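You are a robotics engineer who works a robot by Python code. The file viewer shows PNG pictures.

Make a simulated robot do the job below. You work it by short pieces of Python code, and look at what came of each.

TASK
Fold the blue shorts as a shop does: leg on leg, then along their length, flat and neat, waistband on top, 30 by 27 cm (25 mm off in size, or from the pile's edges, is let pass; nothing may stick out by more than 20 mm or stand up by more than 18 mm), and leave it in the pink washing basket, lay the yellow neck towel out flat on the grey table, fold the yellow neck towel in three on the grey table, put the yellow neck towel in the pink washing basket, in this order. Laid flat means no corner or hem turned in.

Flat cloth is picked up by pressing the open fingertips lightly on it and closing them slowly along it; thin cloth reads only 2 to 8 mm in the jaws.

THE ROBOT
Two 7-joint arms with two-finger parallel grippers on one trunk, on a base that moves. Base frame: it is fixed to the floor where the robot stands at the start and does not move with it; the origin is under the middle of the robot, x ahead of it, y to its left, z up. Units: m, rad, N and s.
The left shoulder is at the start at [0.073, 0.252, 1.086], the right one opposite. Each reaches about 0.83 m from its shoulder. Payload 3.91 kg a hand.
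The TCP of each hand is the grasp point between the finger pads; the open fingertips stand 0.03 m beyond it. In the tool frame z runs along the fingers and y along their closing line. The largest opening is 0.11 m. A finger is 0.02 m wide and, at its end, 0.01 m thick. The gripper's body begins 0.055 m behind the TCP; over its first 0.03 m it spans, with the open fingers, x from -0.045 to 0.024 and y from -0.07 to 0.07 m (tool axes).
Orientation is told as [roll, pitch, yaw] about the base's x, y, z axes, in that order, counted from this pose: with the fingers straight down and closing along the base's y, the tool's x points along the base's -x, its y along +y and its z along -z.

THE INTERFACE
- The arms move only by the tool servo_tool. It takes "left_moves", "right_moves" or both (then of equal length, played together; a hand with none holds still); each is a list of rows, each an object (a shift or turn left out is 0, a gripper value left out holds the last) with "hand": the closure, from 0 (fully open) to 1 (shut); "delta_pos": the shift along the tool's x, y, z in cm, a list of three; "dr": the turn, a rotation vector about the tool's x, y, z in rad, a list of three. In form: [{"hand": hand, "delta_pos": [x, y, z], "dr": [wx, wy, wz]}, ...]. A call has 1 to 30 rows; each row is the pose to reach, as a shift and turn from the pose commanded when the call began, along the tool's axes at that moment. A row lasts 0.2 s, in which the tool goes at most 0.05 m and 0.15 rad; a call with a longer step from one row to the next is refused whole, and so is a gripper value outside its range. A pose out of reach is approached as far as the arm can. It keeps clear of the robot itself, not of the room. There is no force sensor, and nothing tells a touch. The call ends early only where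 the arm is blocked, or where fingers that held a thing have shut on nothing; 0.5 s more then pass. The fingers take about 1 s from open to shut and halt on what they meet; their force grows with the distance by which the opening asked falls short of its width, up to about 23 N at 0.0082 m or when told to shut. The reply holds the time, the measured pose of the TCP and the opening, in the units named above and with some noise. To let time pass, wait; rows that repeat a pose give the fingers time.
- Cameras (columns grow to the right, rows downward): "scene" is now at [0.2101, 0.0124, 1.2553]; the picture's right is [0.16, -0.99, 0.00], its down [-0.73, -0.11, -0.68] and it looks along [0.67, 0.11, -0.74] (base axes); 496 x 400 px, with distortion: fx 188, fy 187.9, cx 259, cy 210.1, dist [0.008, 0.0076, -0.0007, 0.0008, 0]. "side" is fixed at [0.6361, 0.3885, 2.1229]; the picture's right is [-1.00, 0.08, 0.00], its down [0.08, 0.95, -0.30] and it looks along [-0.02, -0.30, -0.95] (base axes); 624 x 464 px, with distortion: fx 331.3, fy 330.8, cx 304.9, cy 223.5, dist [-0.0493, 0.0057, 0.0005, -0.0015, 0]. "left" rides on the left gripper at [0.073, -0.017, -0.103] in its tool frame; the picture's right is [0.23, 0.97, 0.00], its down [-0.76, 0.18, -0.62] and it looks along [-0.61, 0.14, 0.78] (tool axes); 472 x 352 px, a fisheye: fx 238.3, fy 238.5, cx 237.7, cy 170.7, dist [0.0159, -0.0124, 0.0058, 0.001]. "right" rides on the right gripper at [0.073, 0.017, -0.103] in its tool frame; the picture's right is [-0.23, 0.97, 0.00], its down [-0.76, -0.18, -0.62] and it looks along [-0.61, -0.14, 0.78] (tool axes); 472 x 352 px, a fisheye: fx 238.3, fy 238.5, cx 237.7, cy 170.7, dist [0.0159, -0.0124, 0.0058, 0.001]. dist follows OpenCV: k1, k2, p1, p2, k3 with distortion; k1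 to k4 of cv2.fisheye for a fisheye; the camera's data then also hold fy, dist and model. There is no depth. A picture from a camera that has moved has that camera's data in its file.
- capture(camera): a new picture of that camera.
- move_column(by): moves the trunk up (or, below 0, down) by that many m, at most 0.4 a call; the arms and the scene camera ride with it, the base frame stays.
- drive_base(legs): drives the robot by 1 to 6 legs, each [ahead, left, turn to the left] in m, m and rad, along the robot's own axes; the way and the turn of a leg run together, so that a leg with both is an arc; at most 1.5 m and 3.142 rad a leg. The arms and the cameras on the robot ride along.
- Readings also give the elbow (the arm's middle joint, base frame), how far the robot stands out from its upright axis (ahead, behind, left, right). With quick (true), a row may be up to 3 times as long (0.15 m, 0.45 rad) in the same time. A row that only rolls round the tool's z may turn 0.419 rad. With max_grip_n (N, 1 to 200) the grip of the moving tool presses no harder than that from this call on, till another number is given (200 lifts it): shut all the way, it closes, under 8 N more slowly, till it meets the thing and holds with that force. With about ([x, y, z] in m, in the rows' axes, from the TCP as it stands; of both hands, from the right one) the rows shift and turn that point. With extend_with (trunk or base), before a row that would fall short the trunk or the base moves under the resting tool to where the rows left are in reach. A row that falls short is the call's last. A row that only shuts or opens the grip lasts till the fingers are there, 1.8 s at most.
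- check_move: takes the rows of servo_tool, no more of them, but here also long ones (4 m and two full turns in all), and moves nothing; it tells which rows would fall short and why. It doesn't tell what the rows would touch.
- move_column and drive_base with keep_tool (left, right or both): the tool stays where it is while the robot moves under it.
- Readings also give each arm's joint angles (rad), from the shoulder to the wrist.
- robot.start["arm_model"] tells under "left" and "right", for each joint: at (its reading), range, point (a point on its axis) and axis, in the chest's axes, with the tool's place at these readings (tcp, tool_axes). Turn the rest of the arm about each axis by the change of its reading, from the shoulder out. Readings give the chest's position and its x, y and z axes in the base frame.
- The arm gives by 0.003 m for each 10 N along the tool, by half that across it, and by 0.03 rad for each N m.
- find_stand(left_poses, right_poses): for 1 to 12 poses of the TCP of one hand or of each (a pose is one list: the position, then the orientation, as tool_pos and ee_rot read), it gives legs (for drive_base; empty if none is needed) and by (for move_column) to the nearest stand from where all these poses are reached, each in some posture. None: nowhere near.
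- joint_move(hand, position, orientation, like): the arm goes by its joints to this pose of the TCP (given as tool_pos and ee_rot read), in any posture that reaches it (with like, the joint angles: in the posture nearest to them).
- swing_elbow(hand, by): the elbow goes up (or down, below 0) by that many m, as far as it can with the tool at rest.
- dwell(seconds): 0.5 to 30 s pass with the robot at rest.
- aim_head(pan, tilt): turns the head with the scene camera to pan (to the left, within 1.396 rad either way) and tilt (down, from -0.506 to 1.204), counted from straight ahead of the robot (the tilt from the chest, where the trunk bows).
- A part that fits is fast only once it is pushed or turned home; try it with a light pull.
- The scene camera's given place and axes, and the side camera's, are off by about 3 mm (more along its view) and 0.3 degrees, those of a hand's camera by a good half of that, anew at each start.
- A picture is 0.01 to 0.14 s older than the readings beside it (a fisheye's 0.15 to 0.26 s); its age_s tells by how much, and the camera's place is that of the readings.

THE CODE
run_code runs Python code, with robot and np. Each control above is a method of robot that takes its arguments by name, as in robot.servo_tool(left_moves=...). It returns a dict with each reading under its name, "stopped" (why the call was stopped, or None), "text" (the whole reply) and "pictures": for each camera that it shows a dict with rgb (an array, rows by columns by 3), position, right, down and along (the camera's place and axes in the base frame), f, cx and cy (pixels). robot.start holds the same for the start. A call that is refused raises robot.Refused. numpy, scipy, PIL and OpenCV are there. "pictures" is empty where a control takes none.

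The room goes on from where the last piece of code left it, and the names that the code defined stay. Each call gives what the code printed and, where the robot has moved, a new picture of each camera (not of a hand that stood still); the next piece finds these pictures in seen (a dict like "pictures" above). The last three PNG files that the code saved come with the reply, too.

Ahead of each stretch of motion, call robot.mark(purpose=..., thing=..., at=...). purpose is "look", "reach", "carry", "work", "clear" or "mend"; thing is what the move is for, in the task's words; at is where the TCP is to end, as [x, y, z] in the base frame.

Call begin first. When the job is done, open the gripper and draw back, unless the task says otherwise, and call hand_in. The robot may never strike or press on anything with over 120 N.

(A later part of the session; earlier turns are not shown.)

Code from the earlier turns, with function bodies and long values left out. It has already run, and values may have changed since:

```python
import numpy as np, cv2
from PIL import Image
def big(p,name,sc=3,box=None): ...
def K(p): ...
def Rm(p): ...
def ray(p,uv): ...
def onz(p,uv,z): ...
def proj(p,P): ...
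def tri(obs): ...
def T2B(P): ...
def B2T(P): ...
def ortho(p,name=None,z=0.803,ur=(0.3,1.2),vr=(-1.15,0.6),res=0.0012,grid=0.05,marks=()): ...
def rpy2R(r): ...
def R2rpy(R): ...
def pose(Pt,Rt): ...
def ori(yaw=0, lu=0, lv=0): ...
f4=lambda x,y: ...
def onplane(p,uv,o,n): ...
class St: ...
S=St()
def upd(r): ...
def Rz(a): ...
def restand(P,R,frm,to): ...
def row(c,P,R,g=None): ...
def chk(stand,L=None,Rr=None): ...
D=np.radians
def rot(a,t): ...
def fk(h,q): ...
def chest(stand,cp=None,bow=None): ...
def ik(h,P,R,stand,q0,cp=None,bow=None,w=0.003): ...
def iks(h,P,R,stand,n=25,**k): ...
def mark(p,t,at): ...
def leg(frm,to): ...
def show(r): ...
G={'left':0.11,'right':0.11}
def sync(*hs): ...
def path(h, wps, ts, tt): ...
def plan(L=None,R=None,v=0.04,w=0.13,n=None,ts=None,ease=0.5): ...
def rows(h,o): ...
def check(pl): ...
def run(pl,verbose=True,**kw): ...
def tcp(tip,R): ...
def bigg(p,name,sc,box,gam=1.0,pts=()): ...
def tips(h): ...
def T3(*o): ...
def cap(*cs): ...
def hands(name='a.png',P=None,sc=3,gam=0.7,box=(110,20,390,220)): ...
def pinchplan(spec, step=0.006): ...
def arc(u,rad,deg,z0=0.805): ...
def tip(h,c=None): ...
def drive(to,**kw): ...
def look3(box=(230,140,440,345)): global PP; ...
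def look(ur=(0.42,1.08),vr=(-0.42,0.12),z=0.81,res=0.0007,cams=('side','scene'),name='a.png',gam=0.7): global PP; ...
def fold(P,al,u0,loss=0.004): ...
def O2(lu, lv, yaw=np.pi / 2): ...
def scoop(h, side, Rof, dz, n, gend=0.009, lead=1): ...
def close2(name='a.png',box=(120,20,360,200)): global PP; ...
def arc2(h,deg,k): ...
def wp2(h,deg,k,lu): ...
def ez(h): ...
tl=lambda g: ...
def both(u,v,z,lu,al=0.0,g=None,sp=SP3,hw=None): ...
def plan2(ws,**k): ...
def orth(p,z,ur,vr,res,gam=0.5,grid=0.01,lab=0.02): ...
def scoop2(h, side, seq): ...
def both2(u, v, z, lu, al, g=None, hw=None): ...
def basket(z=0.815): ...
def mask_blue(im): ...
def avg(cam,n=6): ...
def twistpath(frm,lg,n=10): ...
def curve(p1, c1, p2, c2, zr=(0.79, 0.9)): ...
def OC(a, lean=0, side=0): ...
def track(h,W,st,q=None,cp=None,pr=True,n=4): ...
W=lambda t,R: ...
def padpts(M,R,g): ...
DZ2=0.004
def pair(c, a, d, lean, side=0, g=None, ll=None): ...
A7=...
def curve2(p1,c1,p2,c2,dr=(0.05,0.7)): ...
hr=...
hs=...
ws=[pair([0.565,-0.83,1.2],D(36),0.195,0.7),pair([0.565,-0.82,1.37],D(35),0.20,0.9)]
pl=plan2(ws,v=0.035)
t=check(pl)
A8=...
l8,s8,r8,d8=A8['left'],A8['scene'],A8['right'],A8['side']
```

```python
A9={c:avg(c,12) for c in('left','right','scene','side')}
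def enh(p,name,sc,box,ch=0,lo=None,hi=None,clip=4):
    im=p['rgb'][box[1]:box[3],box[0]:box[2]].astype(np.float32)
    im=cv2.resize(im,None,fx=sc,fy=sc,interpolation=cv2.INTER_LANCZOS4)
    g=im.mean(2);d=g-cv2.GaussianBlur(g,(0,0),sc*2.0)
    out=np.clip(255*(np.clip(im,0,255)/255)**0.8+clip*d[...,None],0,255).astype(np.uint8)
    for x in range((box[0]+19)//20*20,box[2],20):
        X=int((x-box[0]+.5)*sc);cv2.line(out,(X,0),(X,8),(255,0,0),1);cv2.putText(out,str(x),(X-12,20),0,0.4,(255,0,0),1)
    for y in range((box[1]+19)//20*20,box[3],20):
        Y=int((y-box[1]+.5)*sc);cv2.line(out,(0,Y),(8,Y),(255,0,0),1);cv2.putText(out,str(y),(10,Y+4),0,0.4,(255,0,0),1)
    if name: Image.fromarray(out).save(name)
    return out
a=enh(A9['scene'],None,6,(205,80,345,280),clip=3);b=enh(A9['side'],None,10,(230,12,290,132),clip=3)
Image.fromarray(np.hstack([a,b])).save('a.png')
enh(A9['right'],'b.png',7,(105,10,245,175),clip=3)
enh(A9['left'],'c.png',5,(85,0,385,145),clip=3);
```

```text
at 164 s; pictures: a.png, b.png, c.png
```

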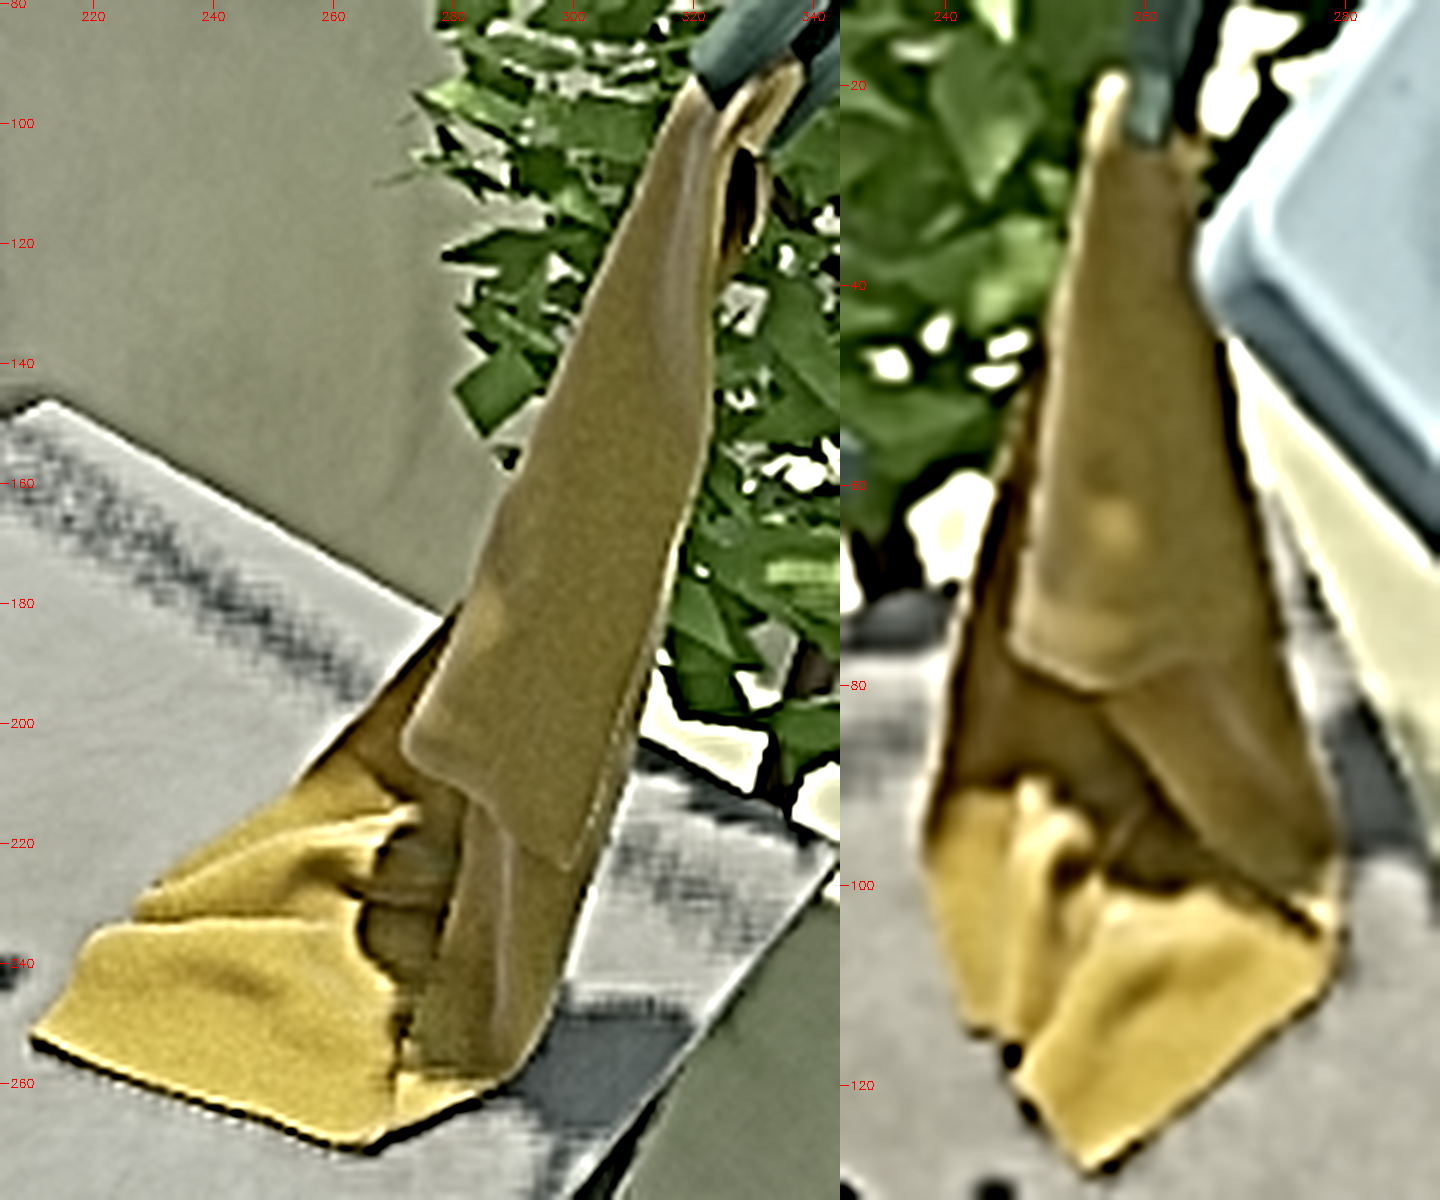

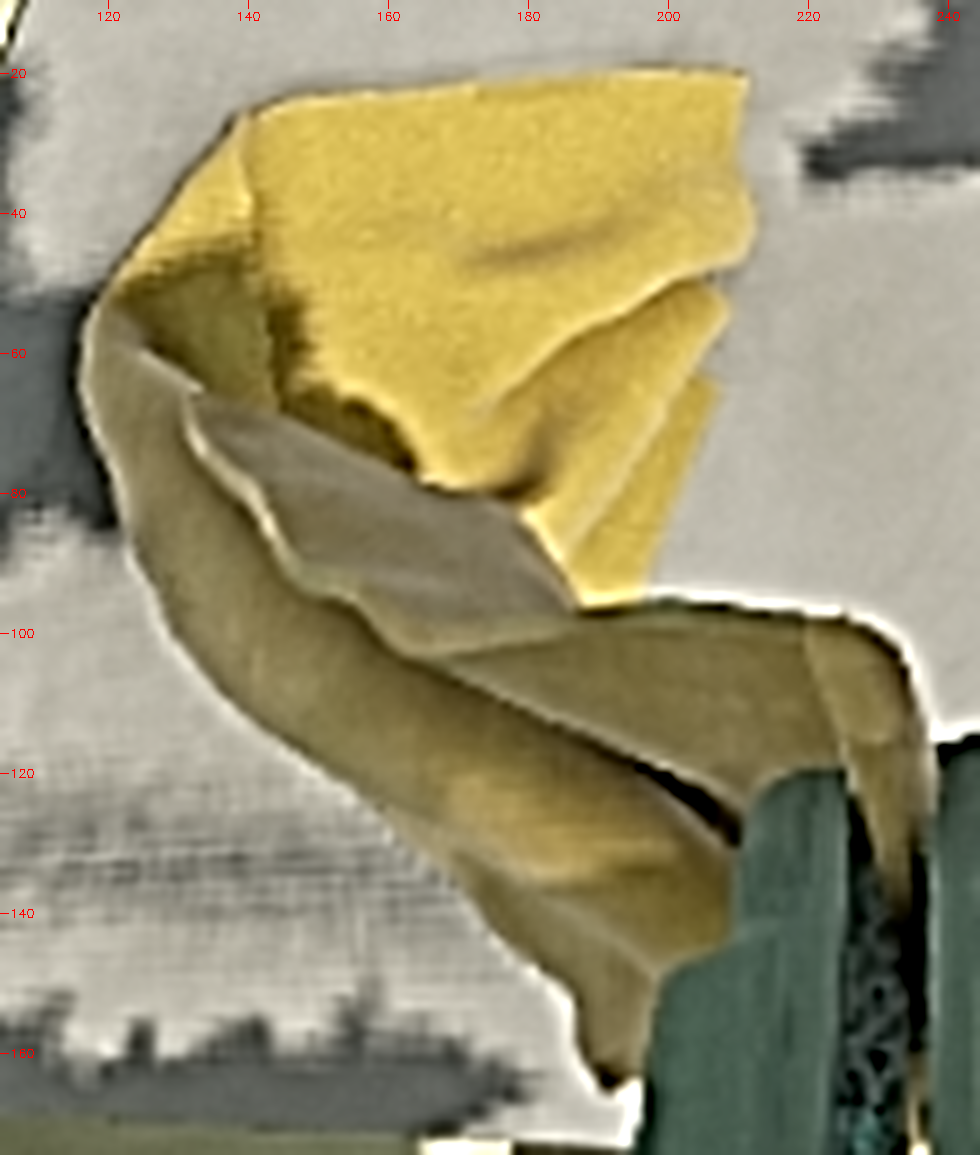

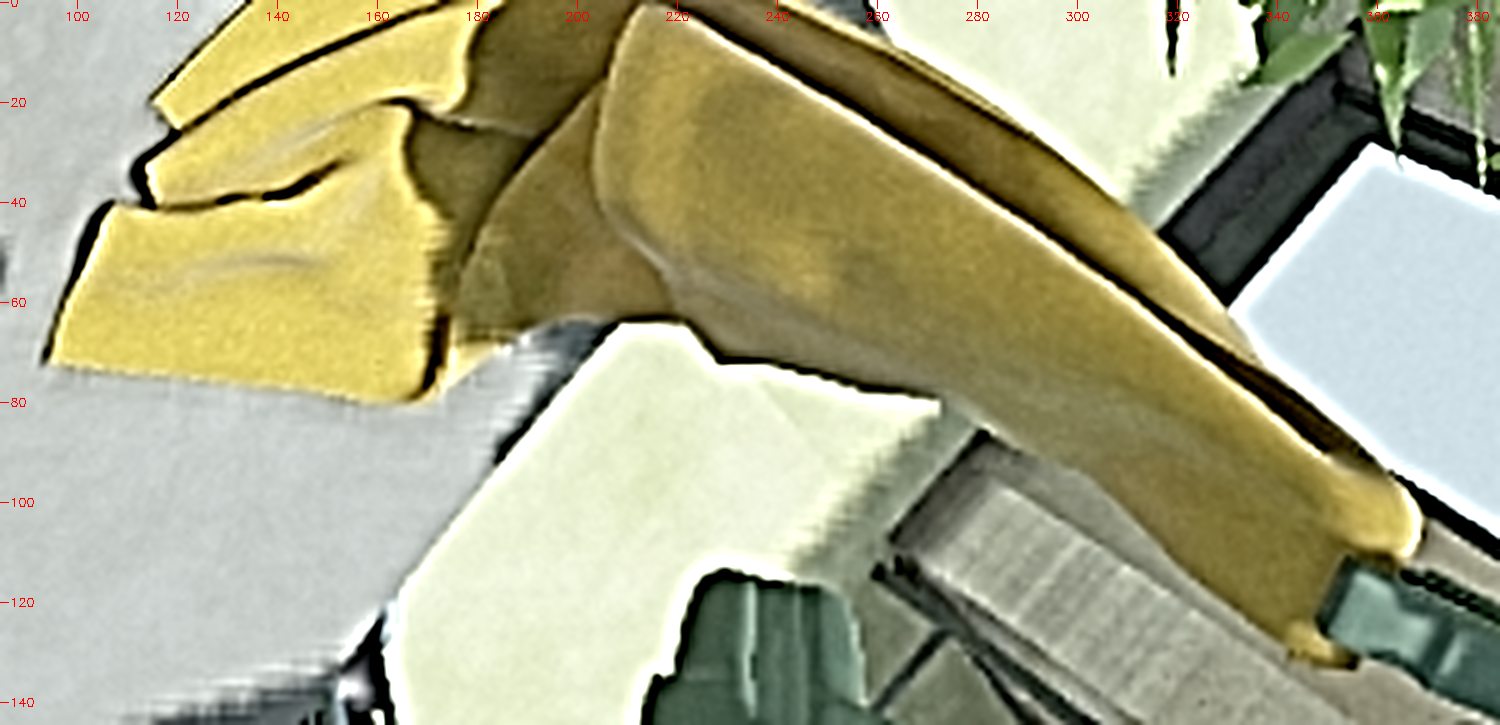

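```python
l9=A9['left']
X=B2T(onz(l9,[(115,20),(125,10),(134.5,0.5),(120,26),(145,11.5),(170,0.5)],0.805));print(X.round(4))
Dc=X[0];e=X[2]-X[0];e/=np.linalg.norm(e);aD=np.arctan2(e[1],e[0]);print(np.degrees(aD)%360)
nD=np.array([e[1],-e[0],0])
RD=OC(aD,0.035);MD=Dc+0.016*e+0.008*nD;print(MD,nD)
L=[(tcp([0.66,-0.785,0.95],OC(D(238),0.2)),OC(D(238),0.2),0.04),(tcp([MD[0],MD[1],0.85],RD),RD,0.046)]
track('left',[S.left]+[w[:2] for w in L],S.base)
pl=plan(L=L);t=check(pl);print(t,len(pl['left']))
if 'short' not in t:
    mark('mend','yellow neck towel',tcp([MD[0],MD[1],0.803],RD))
    run(pl)
    B0={c:avg(c,3) for c in('left','scene')}
    bigg(B0['left'],'a.png',4,(100,0,400,230),0.9)
```

```text
[[ 0.6536 -0.8019  0.805 ]
 [ 0.6514 -0.8267  0.805 ]
 [ 0.65   -0.8506  0.805 ]
 [ 0.6383 -0.799   0.805 ]
 [ 0.6192 -0.8485  0.805 ]
 [ 0.5968 -0.8968  0.805 ]]
265.7527690422381
[ 0.64447098 -0.81725429  0.805     ] [-0.99725377  0.07406029  0.        ]
l [ 0.66 -0.77  1.19] [ 2.62  0.79 -1.56  1.5  -0.77  1.44  0.89] e 0.0 m 0.35 elb [ 0.77 -0.41  1.21] wr [ 0.75 -0.69  1.34]
l [ 0.66 -0.78  0.98] [ 2.53  0.7  -1.91  1.75 -1.23  1.27  1.39] e 0.0 m 0.44 elb [ 0.77 -0.45  1.19] wr [ 0.68 -0.75  1.17]
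l [ 0.64 -0.82  0.88] [ 2.4   0.46 -2.05  1.6  -1.31  1.2   1.93] e 0.0 m 0.52 elb [ 0.74 -0.53  1.16] wr [ 0.65 -0.81  1.07]
every row is in reach 10
t 166.6 rows 10 chest z 1.096
  left [ 0.6441 -0.8162  0.8798] err mm [-0.4 -0.  -0.2] rot err [-0.002 -0.004  0.001] w 0.0442 q [2.407, 0.457, -2.047, 1.613, -1.319, 1.199, 1.943]
at 167 s; pictures: scene, left, side, a.png
```

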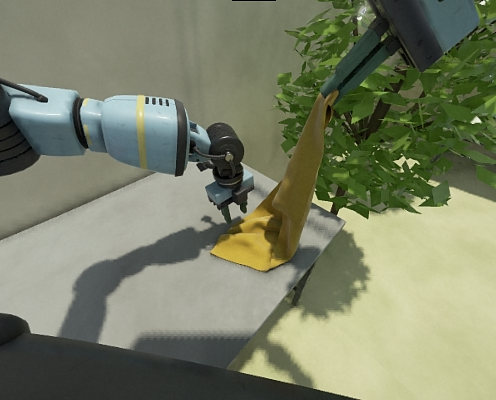

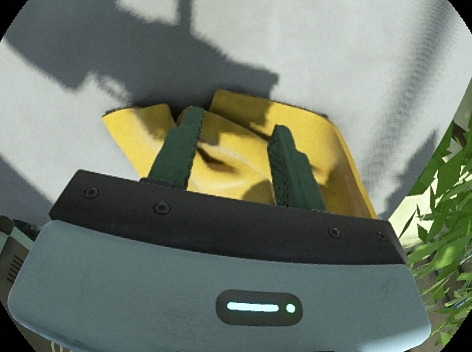

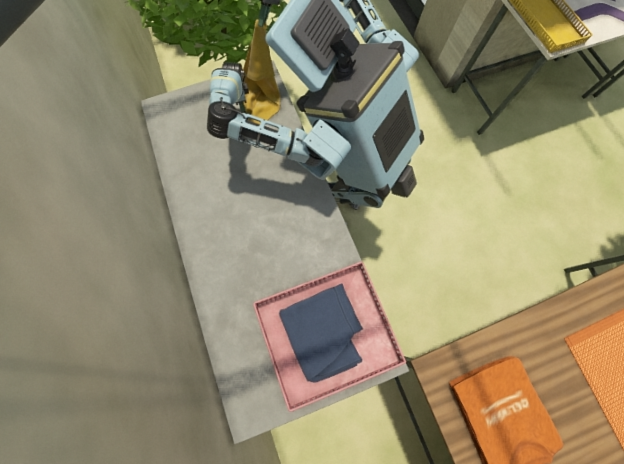

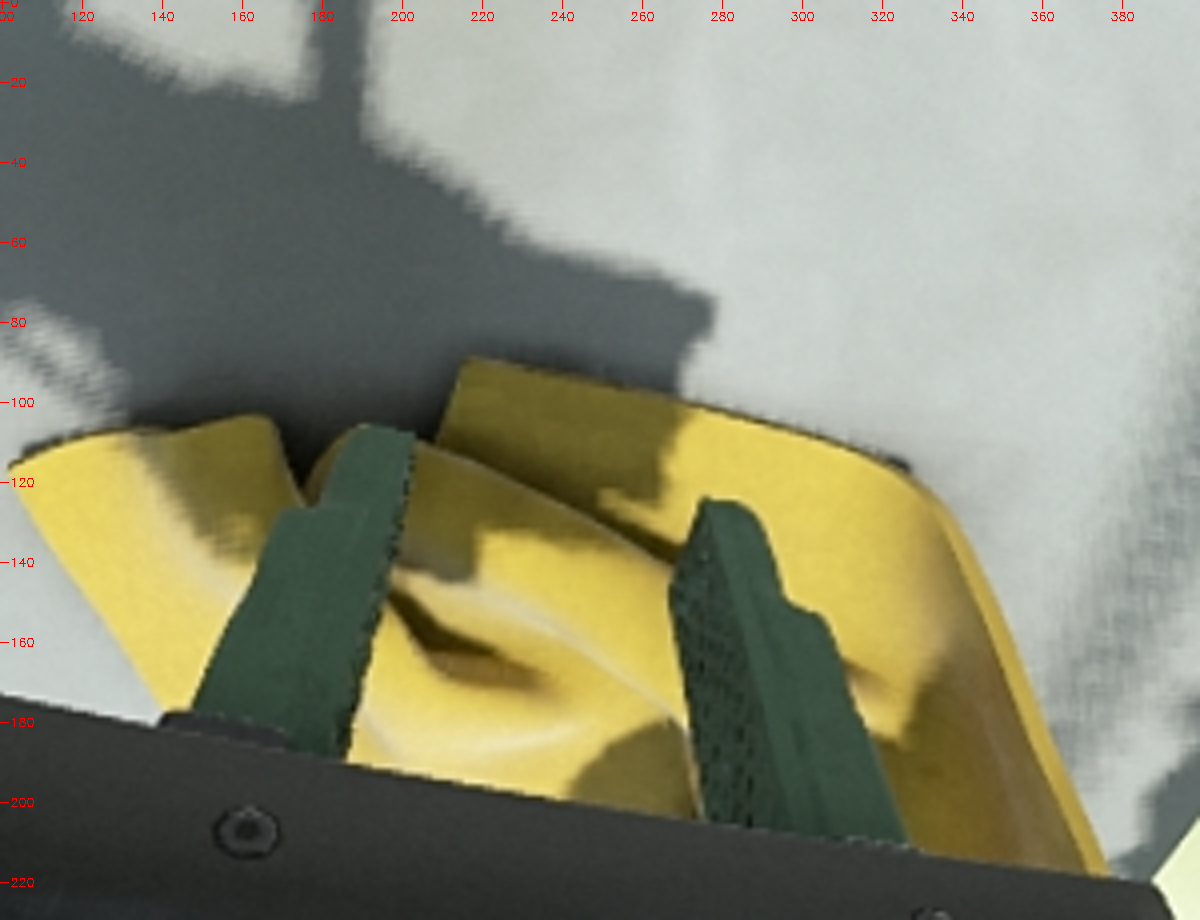

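```python
b0=B0['left']
print('D',T3((b0,(215.5,89)),(l9,(115,20))))
for z in(0.803,0.807):print(z,B2T(onz(b0,[(215.5,89),(240,93.5),(270,100),(300,108),(209,110)],z)).round(4))
print('pleat rim');curve(b0,[(209,110),(230,119),(250,130),(268,141)],l9,[(113,33),(120,26),(145,11.5),(170,0.5)],zr=(0.80,0.85))
print('pleat rim r');curve(b0,[(192,106),(209,110),(230,119),(250,130),(268,141)],A9['right'],[(208,52),(206,57),(201,64),(193,77),(185,90)],zr=(0.80,0.85))
bigg(b0,'a.png',7,(170,60,310,160),0.9,pts=padpts([MD[0]+0.002,MD[1],0.804],RD,0.046))
```

```text
D (array([ 0.6533, -0.801 ,  0.8008]), [0.0013, 0.0013])
0.803 [[ 0.6547 -0.7999  0.803 ]
 [ 0.6535 -0.8194  0.803 ]
 [ 0.6518 -0.8442  0.803 ]
 [ 0.6493 -0.871   0.803 ]
 [ 0.636  -0.7967  0.803 ]]
0.807 [[ 0.6561 -0.7999  0.807 ]
 [ 0.655  -0.819   0.807 ]
 [ 0.6532 -0.8433  0.807 ]
 [ 0.6508 -0.8694  0.807 ]
 [ 0.6379 -0.7968  0.807 ]]
pleat rim
   (209, 110) [ 0.6408 -0.797   0.8135] 0.04
   (230, 119) [ 0.633  -0.8144  0.809 ] 0.04
   (250, 130) [ 0.6273 -0.8314  0.813 ] 0.03
   (268, 141) [ 0.6247 -0.8457  0.8225] 0.05
pleat rim r
   (192, 106) [ 0.6405 -0.7832  0.8085] 0.04
   (209, 110) [ 0.6385 -0.7968  0.8085] 0.05
   (230, 119) [ 0.6325 -0.8144  0.808 ] 0.07
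   (250, 130) [ 0.6262 -0.8318  0.811 ] 0.1
   (268, 141) [ 0.6197 -0.8481  0.814 ] 0.03
at 167 s; pictures: a.png
```

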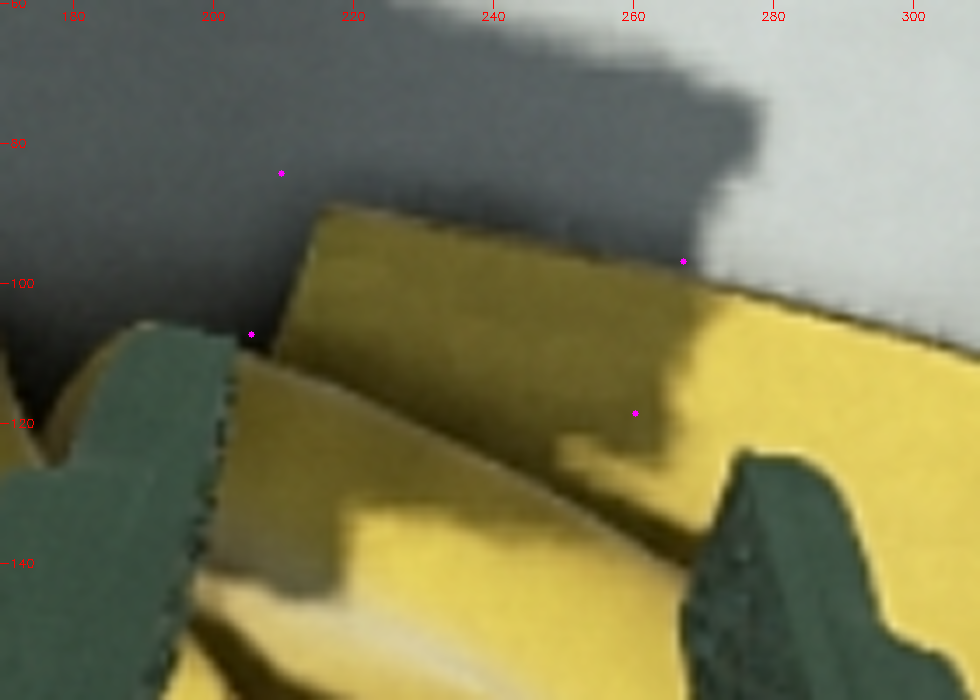

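```python
RD=OC(D(260),0.035);MD=np.array([0.6485,-0.8165,0.8025])
pl=plan(L=[(tcp(MD+[0.002,0,0.012],RD),RD,0.046),(tcp(MD,RD),RD,0.046)],v=0.014,ts=[0.6,1])
run(pl);B1=cap('left');print(ez('left'))
dz=-max(0,0.0025-ez('left'));print('dz',dz)
if dz>-0.003:
    run({'left':scoop('left',1,lambda g:RD,dz,6,gend=0.006,lead=1 if dz<-0.001 else 0)})
B2=cap('left')
Image.fromarray(np.hstack([bigg(p['left'],None,4,(160,60,320,190),0.8) for p in(B1,B2)])).save('a.png')
```

```text
t 168.0 rows 4 chest z 1.0962
  left [ 0.6491 -0.8157  0.8364] err mm [ 0.5 -0.2  3.9] rot err [-0.007  0.003  0.001] w 0.0468 q [2.321, 0.457, -2.065, 1.587, -1.379, 1.138, 1.84]
0.003918373124295438
dz 0
t 170.2 rows 9 chest z 1.0962
  left [ 0.6451 -0.8355  0.8371] err mm [-0.1 -0.3  3.9] rot err [-0.003 -0.001  0.   ] w 0.0073 q [2.304, 0.4, -2.047, 1.503, -1.36, 1.157, 1.813]
at 170 s; pictures: scene, left, side, a.png
```

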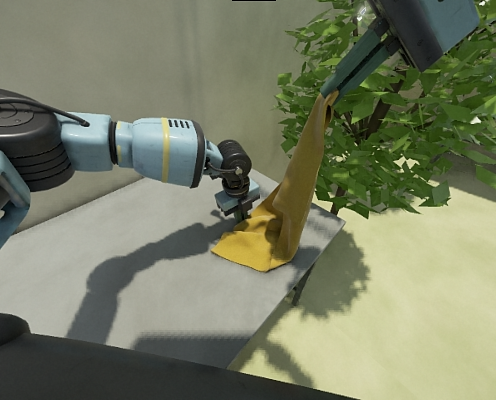

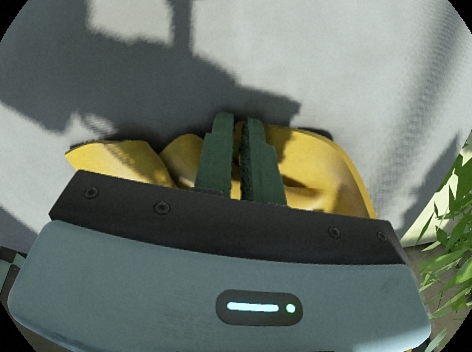

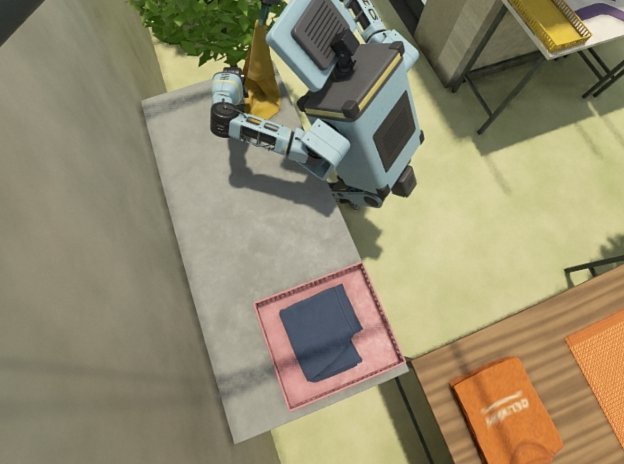

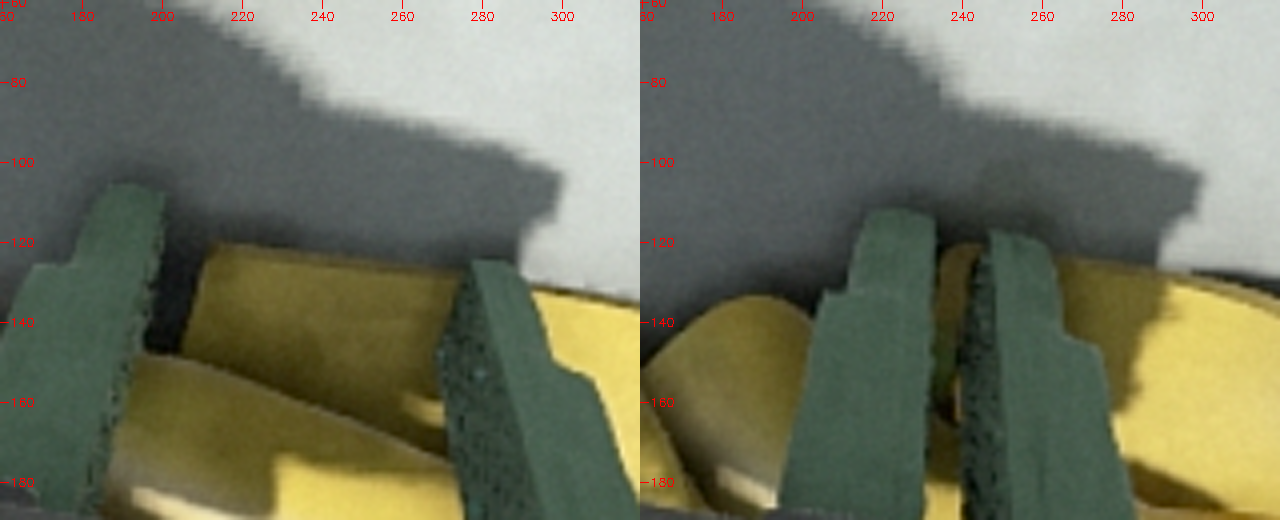

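```python
def W_(t,R,g=None): return (tcp(t,R),R,g)
L=[W_([0.65,-0.80,0.90],OC(D(248),0.15)),W_([0.655,-0.74,1.02],OC(D(230),0.3)),W_([0.645,-0.665,1.14],OC(D(215),0.4))]
R_=[W_([0.46,-0.892,1.155],OC(D(55),0.55,0.1)),W_([0.40,-0.895,1.145],OC(D(88),0.3,0.25)),W_([0.325,-0.89,1.135],OC(D(125),0.0,0.4))]
print([round(float(np.linalg.norm(tip('left',a[:2])-tip('right',b[:2]))),3) for a,b in zip(L,R_)])
track('left',[S.left]+[w[:2] for w in L],S.base);track('right',[S.right]+[w[:2] for w in R_],S.base)
pl=plan(L=L,R=R_,v=0.03);t=check(pl);print(t,len(pl['left']))
if 'short' not in t:
    mark('work','yellow neck towel',L[-1][0])
    run(pl)
    B3={c:avg(c,3) for c in('left','right','scene','side')}
    hands('a.png',B3,sc=2,box=(60,0,412,230))
    bigg(B3['scene'],'b.png',3,(60,40,460,330),0.8)
```

```text
[0.331, 0.324, 0.391]
l [ 0.65 -0.84  0.84] [ 2.3   0.4  -2.05  1.5  -1.36  1.16  1.81] e 0.0 m 0.52 elb [ 0.73 -0.55  1.13] wr [ 0.65 -0.83  1.03]
l [ 0.65 -0.8   0.93] [ 2.46  0.61 -1.96  1.73 -1.32  1.2   1.62] e 0.0 m 0.5 elb [ 0.76 -0.48  1.18] wr [ 0.66 -0.77  1.12]
l [ 0.66 -0.73  1.05] [ 2.62  0.86 -1.79  1.86 -1.11  1.36  1.24] e 0.0 m 0.35 elb [ 0.78 -0.4   1.2 ] wr [ 0.7  -0.69  1.23]
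l [ 0.65 -0.66  1.17] [ 2.77  0.98 -1.62  1.81 -0.84  1.63  0.98] e 0.0 m 0.2 elb [ 0.78 -0.34  1.21] wr [ 0.72 -0.62  1.34]
r [ 0.47 -0.9   1.18] [ 2.41  0.49 -1.26  1.4   2.15 -1.49  1.03] e 0.0 m 0.52 elb [ 0.11 -0.95  1.19] wr [ 0.38 -0.97  1.33]
r [ 0.45 -0.9   1.18] [ 2.42  0.49 -1.25  1.39  2.15 -1.63  0.78] e 0.0 m 0.37 elb [ 0.11 -0.95  1.19] wr [ 0.38 -0.97  1.34]
r [ 0.39 -0.9   1.17] [ 2.41  0.57 -1.19  1.53  2.1  -1.8   0.29] e 0.0 m 0.21 elb [ 0.08 -0.96  1.18] wr [ 0.34 -0.96  1.35]
r [ 0.32 -0.9   1.16] [ 2.3   0.8  -1.02  1.82  2.09 -1.81 -0.33] e 0.0 m 0.19 elb [ 0.01 -0.96  1.15] wr [ 0.25 -0.94  1.34]
every row is in reach 15
t 173.7 rows 15 chest z 1.0954
  left [ 0.6536 -0.6575  1.1679] err mm [-1.   0.8  0.3] rot err [-0.004 -0.001  0.   ] w 0.005 q [2.686, 0.988, -1.501, 1.826, -0.866, 1.665, 1.023]
  right [ 0.3156 -0.8961  1.1627] err mm [0.2 0.6 0.1] rot err [0.003 0.002 0.004] w 0.0046 q [2.293, 0.792, -0.997, 1.829, 2.091, -1.827, -0.314]
at 177 s; pictures: scene, right, left, side, a.png, b.png
```

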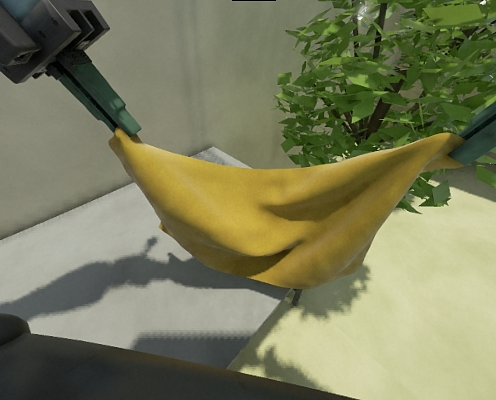

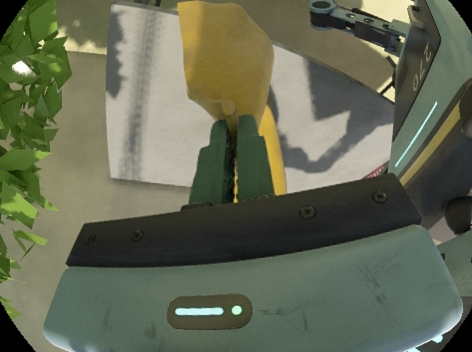

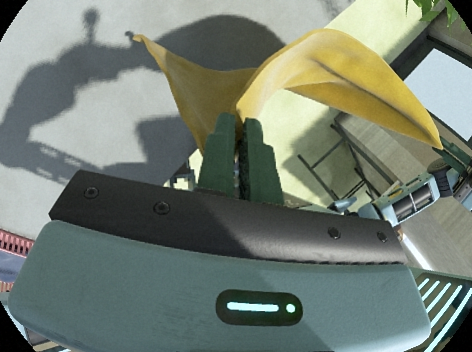

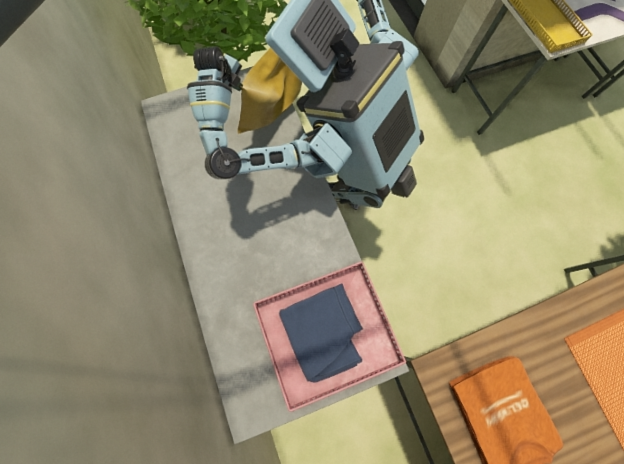

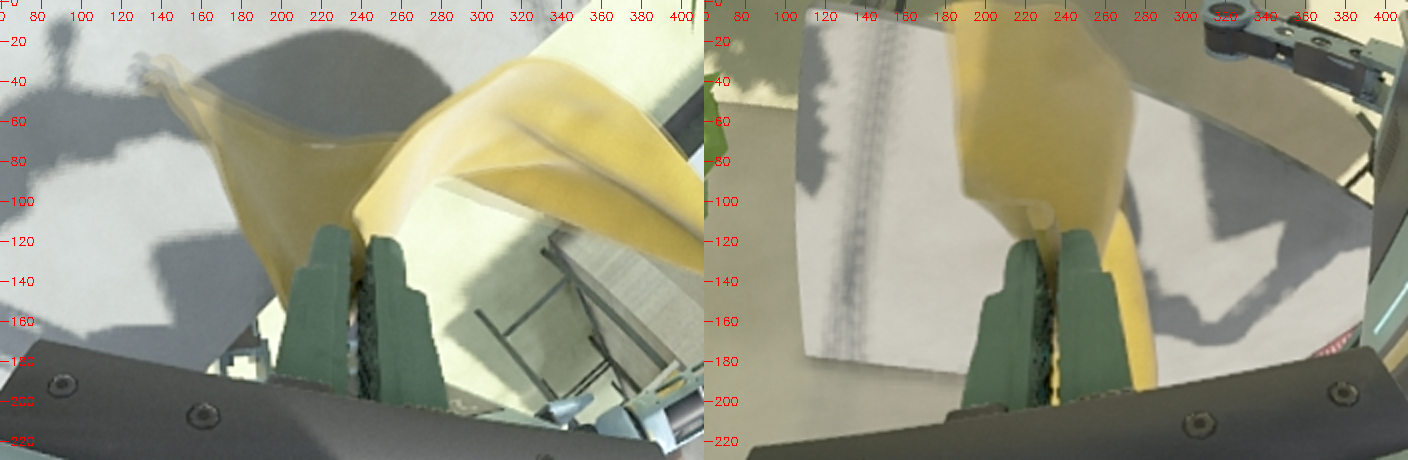

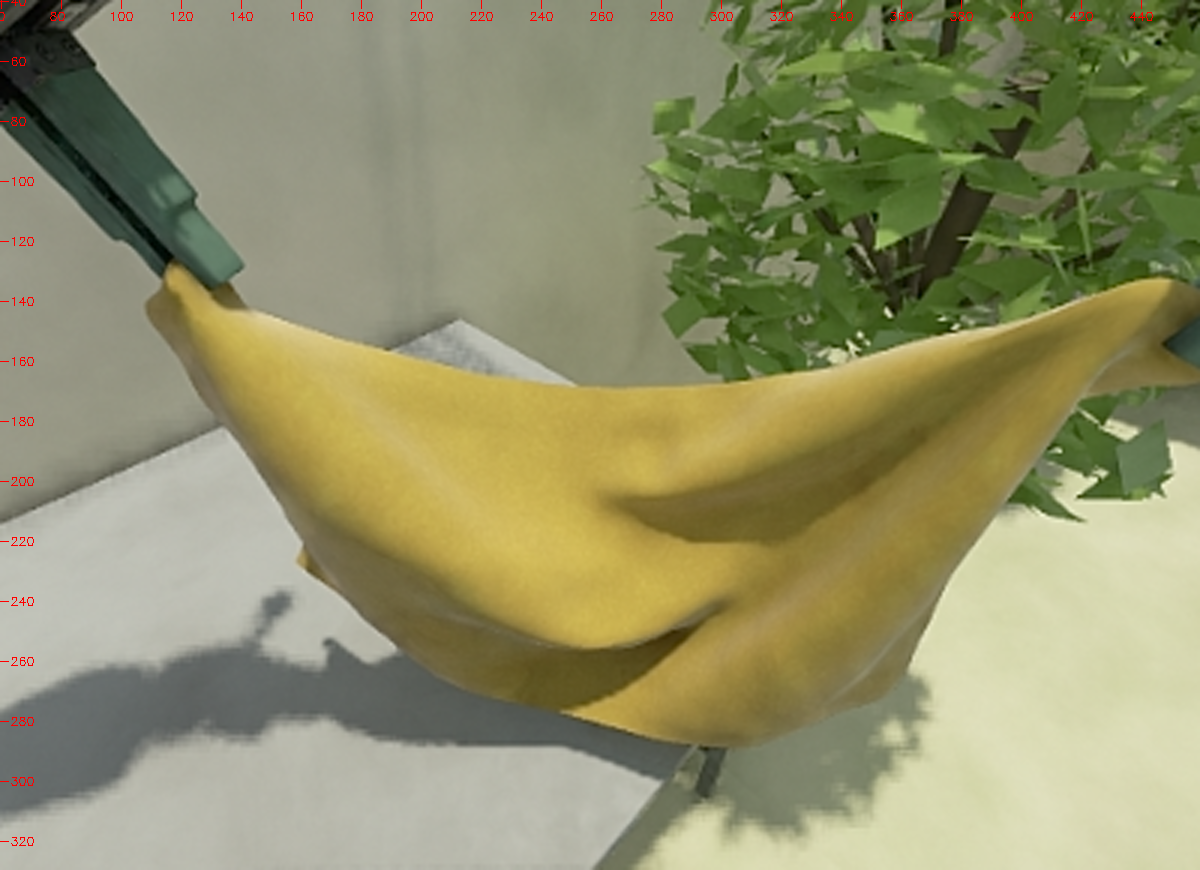

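```python
B4=cap()
bigg(B4['left'],'a.png',4,(120,10,460,190),1.0)
hl=[(238,108),(246,88),(258,70),(275,54),(295,38),(315,29),(340,33),(360,46),(380,63),(400,83),(420,107),(436,133)]
hs=[(136,133),(142,143),(180,155),(220,165),(260,169),(300,168),(340,160),(380,150),(420,139),(445,132),(460,134)]
o=curve2(B4['left'],hl,B4['scene'],hs,(0.1,0.55));print(tip('left'),tip('right'))
bigg(B4['side'],'b.png',6,(200,20,330,150),0.9)
```

```text
(238, 108) [ 0.6425 -0.6751  1.1189] 0.17
   (246, 88) [ 0.6419 -0.6893  1.1074] 0.19
   (258, 70) [ 0.6372 -0.7066  1.0939] 0.14
   (275, 54) [ 0.6278 -0.7292  1.0796] 0.21
   (295, 38) [ 0.613  -0.7606  1.0597] 0.16
   (315, 29) [ 0.5956 -0.792   1.0461] 0.19
   (340, 33) [ 0.5635 -0.8231  1.0407] 0.12
   (360, 46) [ 0.5322 -0.8391  1.0485] 0.12
   (380, 63) [ 0.4936 -0.8546  1.0601] 0.1
   (400, 83) [ 0.4558 -0.8656  1.0821] 0.23
   (420, 107) [ 0.4111 -0.8756  1.111 ] 0.09
   (436, 133) [ 0.3669 -0.8785  1.1449] 0.1
len [0.018 0.022 0.028 0.04  0.038 0.045 0.036 0.043 0.045 0.054 0.056] 0.4266710183760965
[ 0.64408356 -0.66427558  1.14028009] [ 0.32512203 -0.88926229  1.13506839]
at 177 s; pictures: a.png, b.png
```

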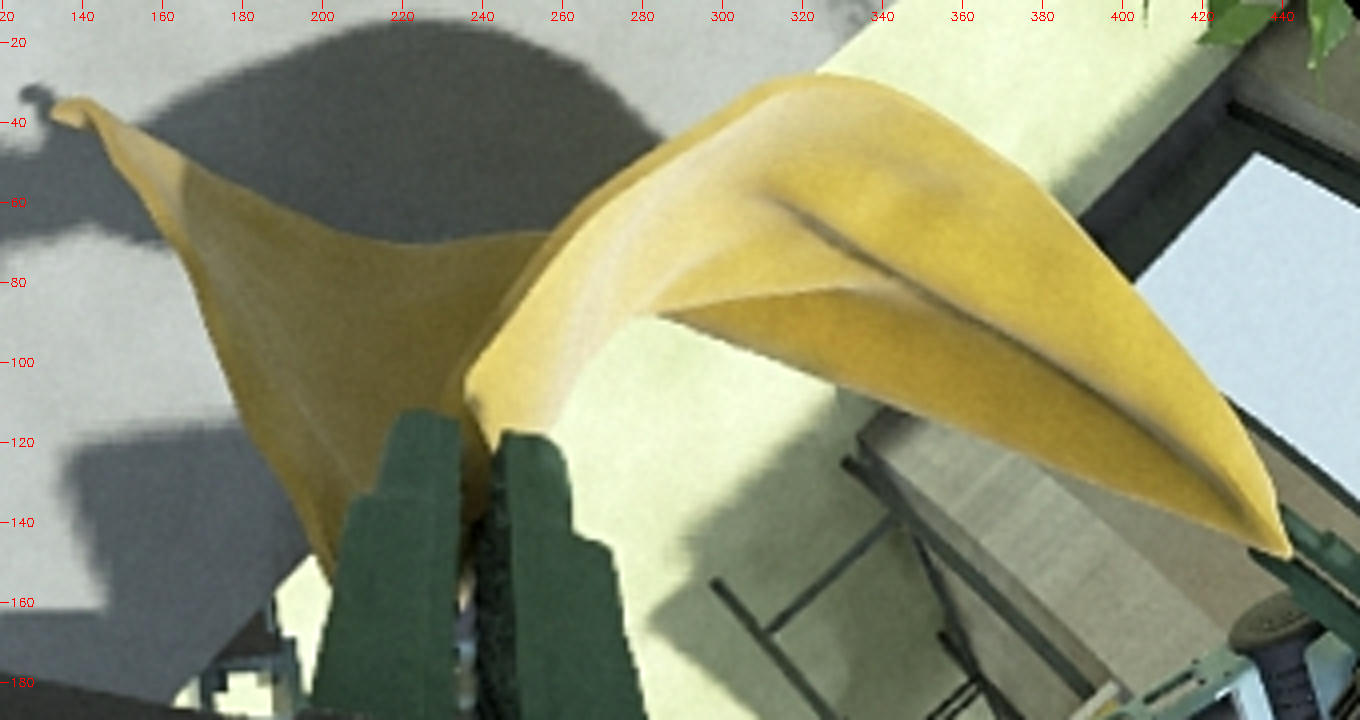

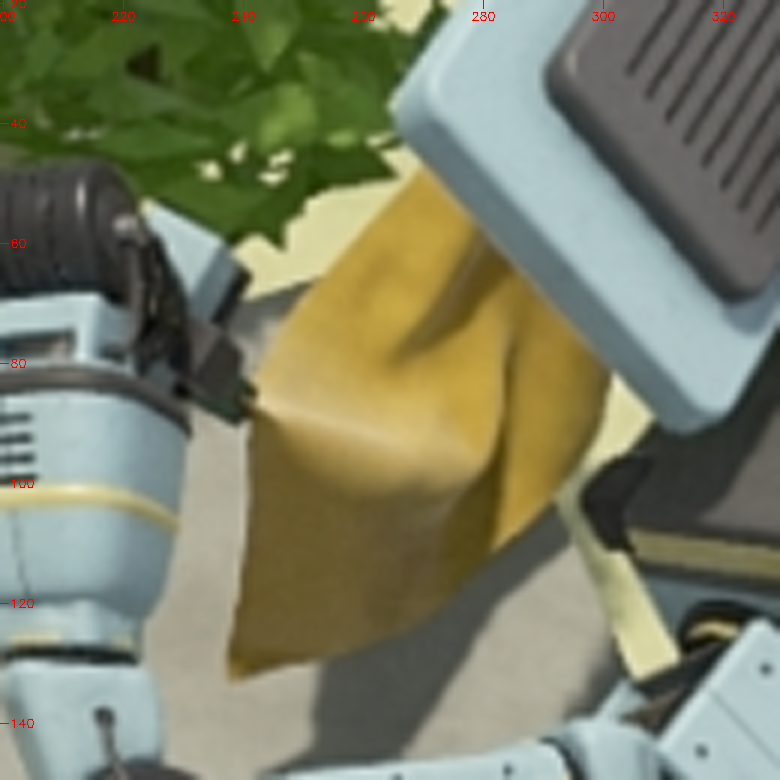

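```python
def lay(u,z,d,vc,ls=0.4,bl=0.0,br=0.0,du=0.03):
    # left holds the corner with jaws closing along v, right with jaws closing along u; bl, br lean the fingers back toward the robot
    Rl=OC(D(270),ls,bl);Rr_=OC(D(180),br,ls)
    return W_([u,vc+d/2,z+DZ2],Rl),W_([u-du,vc-d/2,z-DZ2],Rr_)
st=np.array([0.06,-0.47,0.0])
ws=[lay(0.43,1.12,0.45,-0.47,0.45,du=0.01),lay(0.385,1.03,0.47,-0.47,0.45,du=0.01),lay(0.42,0.96,0.47,-0.47,0.4,du=0.02),lay(0.55,0.88,0.475,-0.47,0.4),lay(0.66,0.835,0.475,-0.47,0.4,0.1,0.2),lay(0.715,0.81,0.475,-0.47,0.4,0.1,0.3)]
for h,i in(('left',0),('right',1)): track(h,[restand(*S.__dict__[h],S.base,st)]+[w[i][:2] for w in ws],st)
print(chk(st,[w[0][:2] for w in ws],[w[1][:2] for w in ws]))
el=B2T(S.r['right_elbow']);l1=leg(S.base,st);print(l1)
for s in twistpath(S.base,l1,6): print(s.round(3),restand(el,np.eye(3),S.base,s)[0].round(3))
print('C',T3((B4['left'],(133,37)),(B4['side'],(237,132))))
```

```text
l [ 0.49 -0.24  1.17] [ 2.68  0.99 -1.5   1.82 -0.87  1.66  1.02] e 0.0 m 0.28 elb [0.31 0.04 1.2 ] wr [ 0.49 -0.16  1.34]
l [ 0.43 -0.23  1.15] [ 2.69  1.14 -1.47  2.04 -0.8   1.6   1.09] e 0.0 m 0.27 elb [0.27 0.07 1.18] wr [ 0.43 -0.15  1.32]
l [ 0.38 -0.22  1.06] [ 2.6   1.36 -1.54  2.35 -0.91  1.46  1.08] e 0.0 m 0.16 elb [0.22 0.1  1.13] wr [ 0.39 -0.14  1.23]
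l [ 0.42 -0.22  0.99] [ 2.46  1.32 -1.66  2.34 -1.12  1.35  1.02] e 0.0 m 0.18 elb [0.24 0.1  1.12] wr [ 0.42 -0.15  1.17]
l [ 0.55 -0.22  0.91] [ 2.25  1.06 -1.76  1.89 -1.23  1.21  0.76] e 0.0 m 0.62 elb [0.32 0.06 1.11] wr [ 0.55 -0.15  1.09]
l [ 0.66 -0.22  0.87] [ 2.12  0.71 -1.73  1.24 -1.1   1.33  0.42] e 0.0 m 0.68 elb [ 0.4  -0.02  1.08] wr [ 0.68 -0.15  1.04]
l [ 0.72 -0.22  0.84] [ 2.04  0.5  -1.71  0.8  -1.07  1.4   0.21] e 0.0 m 0.6 elb [ 0.44 -0.09  1.06] wr [ 0.74 -0.15  1.02]
r [ 0.49 -0.65  1.16] [ 2.29  0.79 -1.    1.82  2.09 -1.83 -0.32] e 0.0 m 0.18 elb [ 0.38 -0.94  1.15] wr [ 0.49 -0.73  1.34]
r [ 0.42 -0.71  1.14] [ 2.22  1.09 -0.9   2.09  2.24 -1.76 -0.32] e 0.0 m 0.24 elb [ 0.31 -1.01  1.12] wr [ 0.42 -0.79  1.31]
r [ 0.38 -0.72  1.05] [ 2.03  1.35 -0.93  2.4   2.19 -1.55 -0.41] e 0.0 m 0.12 elb [ 0.23 -1.04  1.1 ] wr [ 0.37 -0.8   1.22]
r [ 0.4  -0.72  0.98] [ 1.89  1.34 -1.05  2.41  1.95 -1.46 -0.47] e 0.0 m 0.1 elb [ 0.24 -1.04  1.08] wr [ 0.4  -0.79  1.16]
r [ 0.52 -0.72  0.9 ] [ 1.77  1.1  -1.18  2.01  1.73 -1.4  -0.7 ] e 0.0 m 0.5 elb [ 0.3  -1.01  1.04] wr [ 0.52 -0.79  1.08]
r [ 0.64 -0.72  0.86] [ 1.82  0.73 -1.25  1.3   1.77 -1.59 -0.98] e 0.0 m 0.42 elb [ 0.39 -0.92  1.02] wr [ 0.67 -0.79  1.03]
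r [ 0.69 -0.72  0.83] [ 1.88  0.43 -1.29  0.69  1.76 -1.7  -1.26] e 0.0 m 0.3 elb [ 0.44 -0.84  1.02] wr [ 0.74 -0.79  1.  ]
every row is in reach
[-0.13140235829269734, -0.10813807824358294, 0.968]
[ 0.22  -0.437 -0.968] [ 0.013 -0.967  1.148]
[ 0.192 -0.431 -0.807] [ 0.074 -0.988  1.148]
[ 0.164 -0.43  -0.645] [ 0.136 -0.999  1.148]
[ 0.136 -0.434 -0.484] [ 0.2   -1.     1.148]
[ 0.109 -0.442 -0.323] [ 0.263 -0.99   1.148]
[ 0.083 -0.454 -0.161] [ 0.323 -0.97   1.148]
[ 0.06 -0.47  0.  ] [ 0.38  -0.941  1.148]
C (array([ 0.707 , -0.6428,  0.9157]), [0.0008, 0.0008])
at 177 s; pictures: scene, side
```

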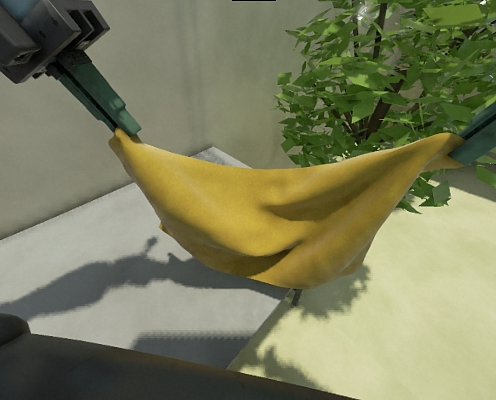

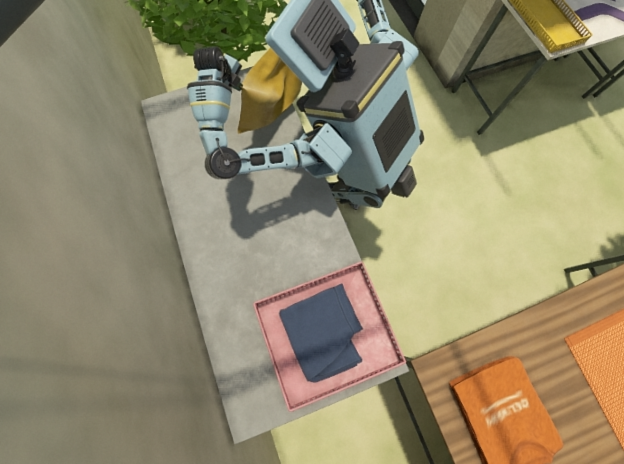

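```python
st=np.array([0.06,-0.39,0.0])
mark('carry','yellow neck towel',restand(*S.right,S.base,st)[0])
r=drive(st)
B5=cap()
bigg(B5['scene'],'a.png',2,(0,40,496,400),0.8)
print(tip('left'),tip('right'))
```

```text
t 180.1 stopped None base [ 0.059  -0.3878  0.007 ] chest [0.2209, -0.3427, 1.0952]
  left [ 0.4859 -0.157   1.1676] rpy [ 4.020e-01  2.000e-03 -3.128e+00] w 0.005 q [2.684, 0.986, -1.501, 1.822, -0.866, 1.667, 1.023]
  right [ 0.4923 -0.5712  1.1631] rpy [-0.004 -0.4    1.585] w 0.0045 q [2.293, 0.796, -0.995, 1.834, 2.087, -1.824, -0.312]
[]
[ 0.4860956  -0.16875816  1.13999165] [ 0.4922398  -0.55950227  1.13546839]
at 182 s; pictures: scene, right, left, side, a.png
```

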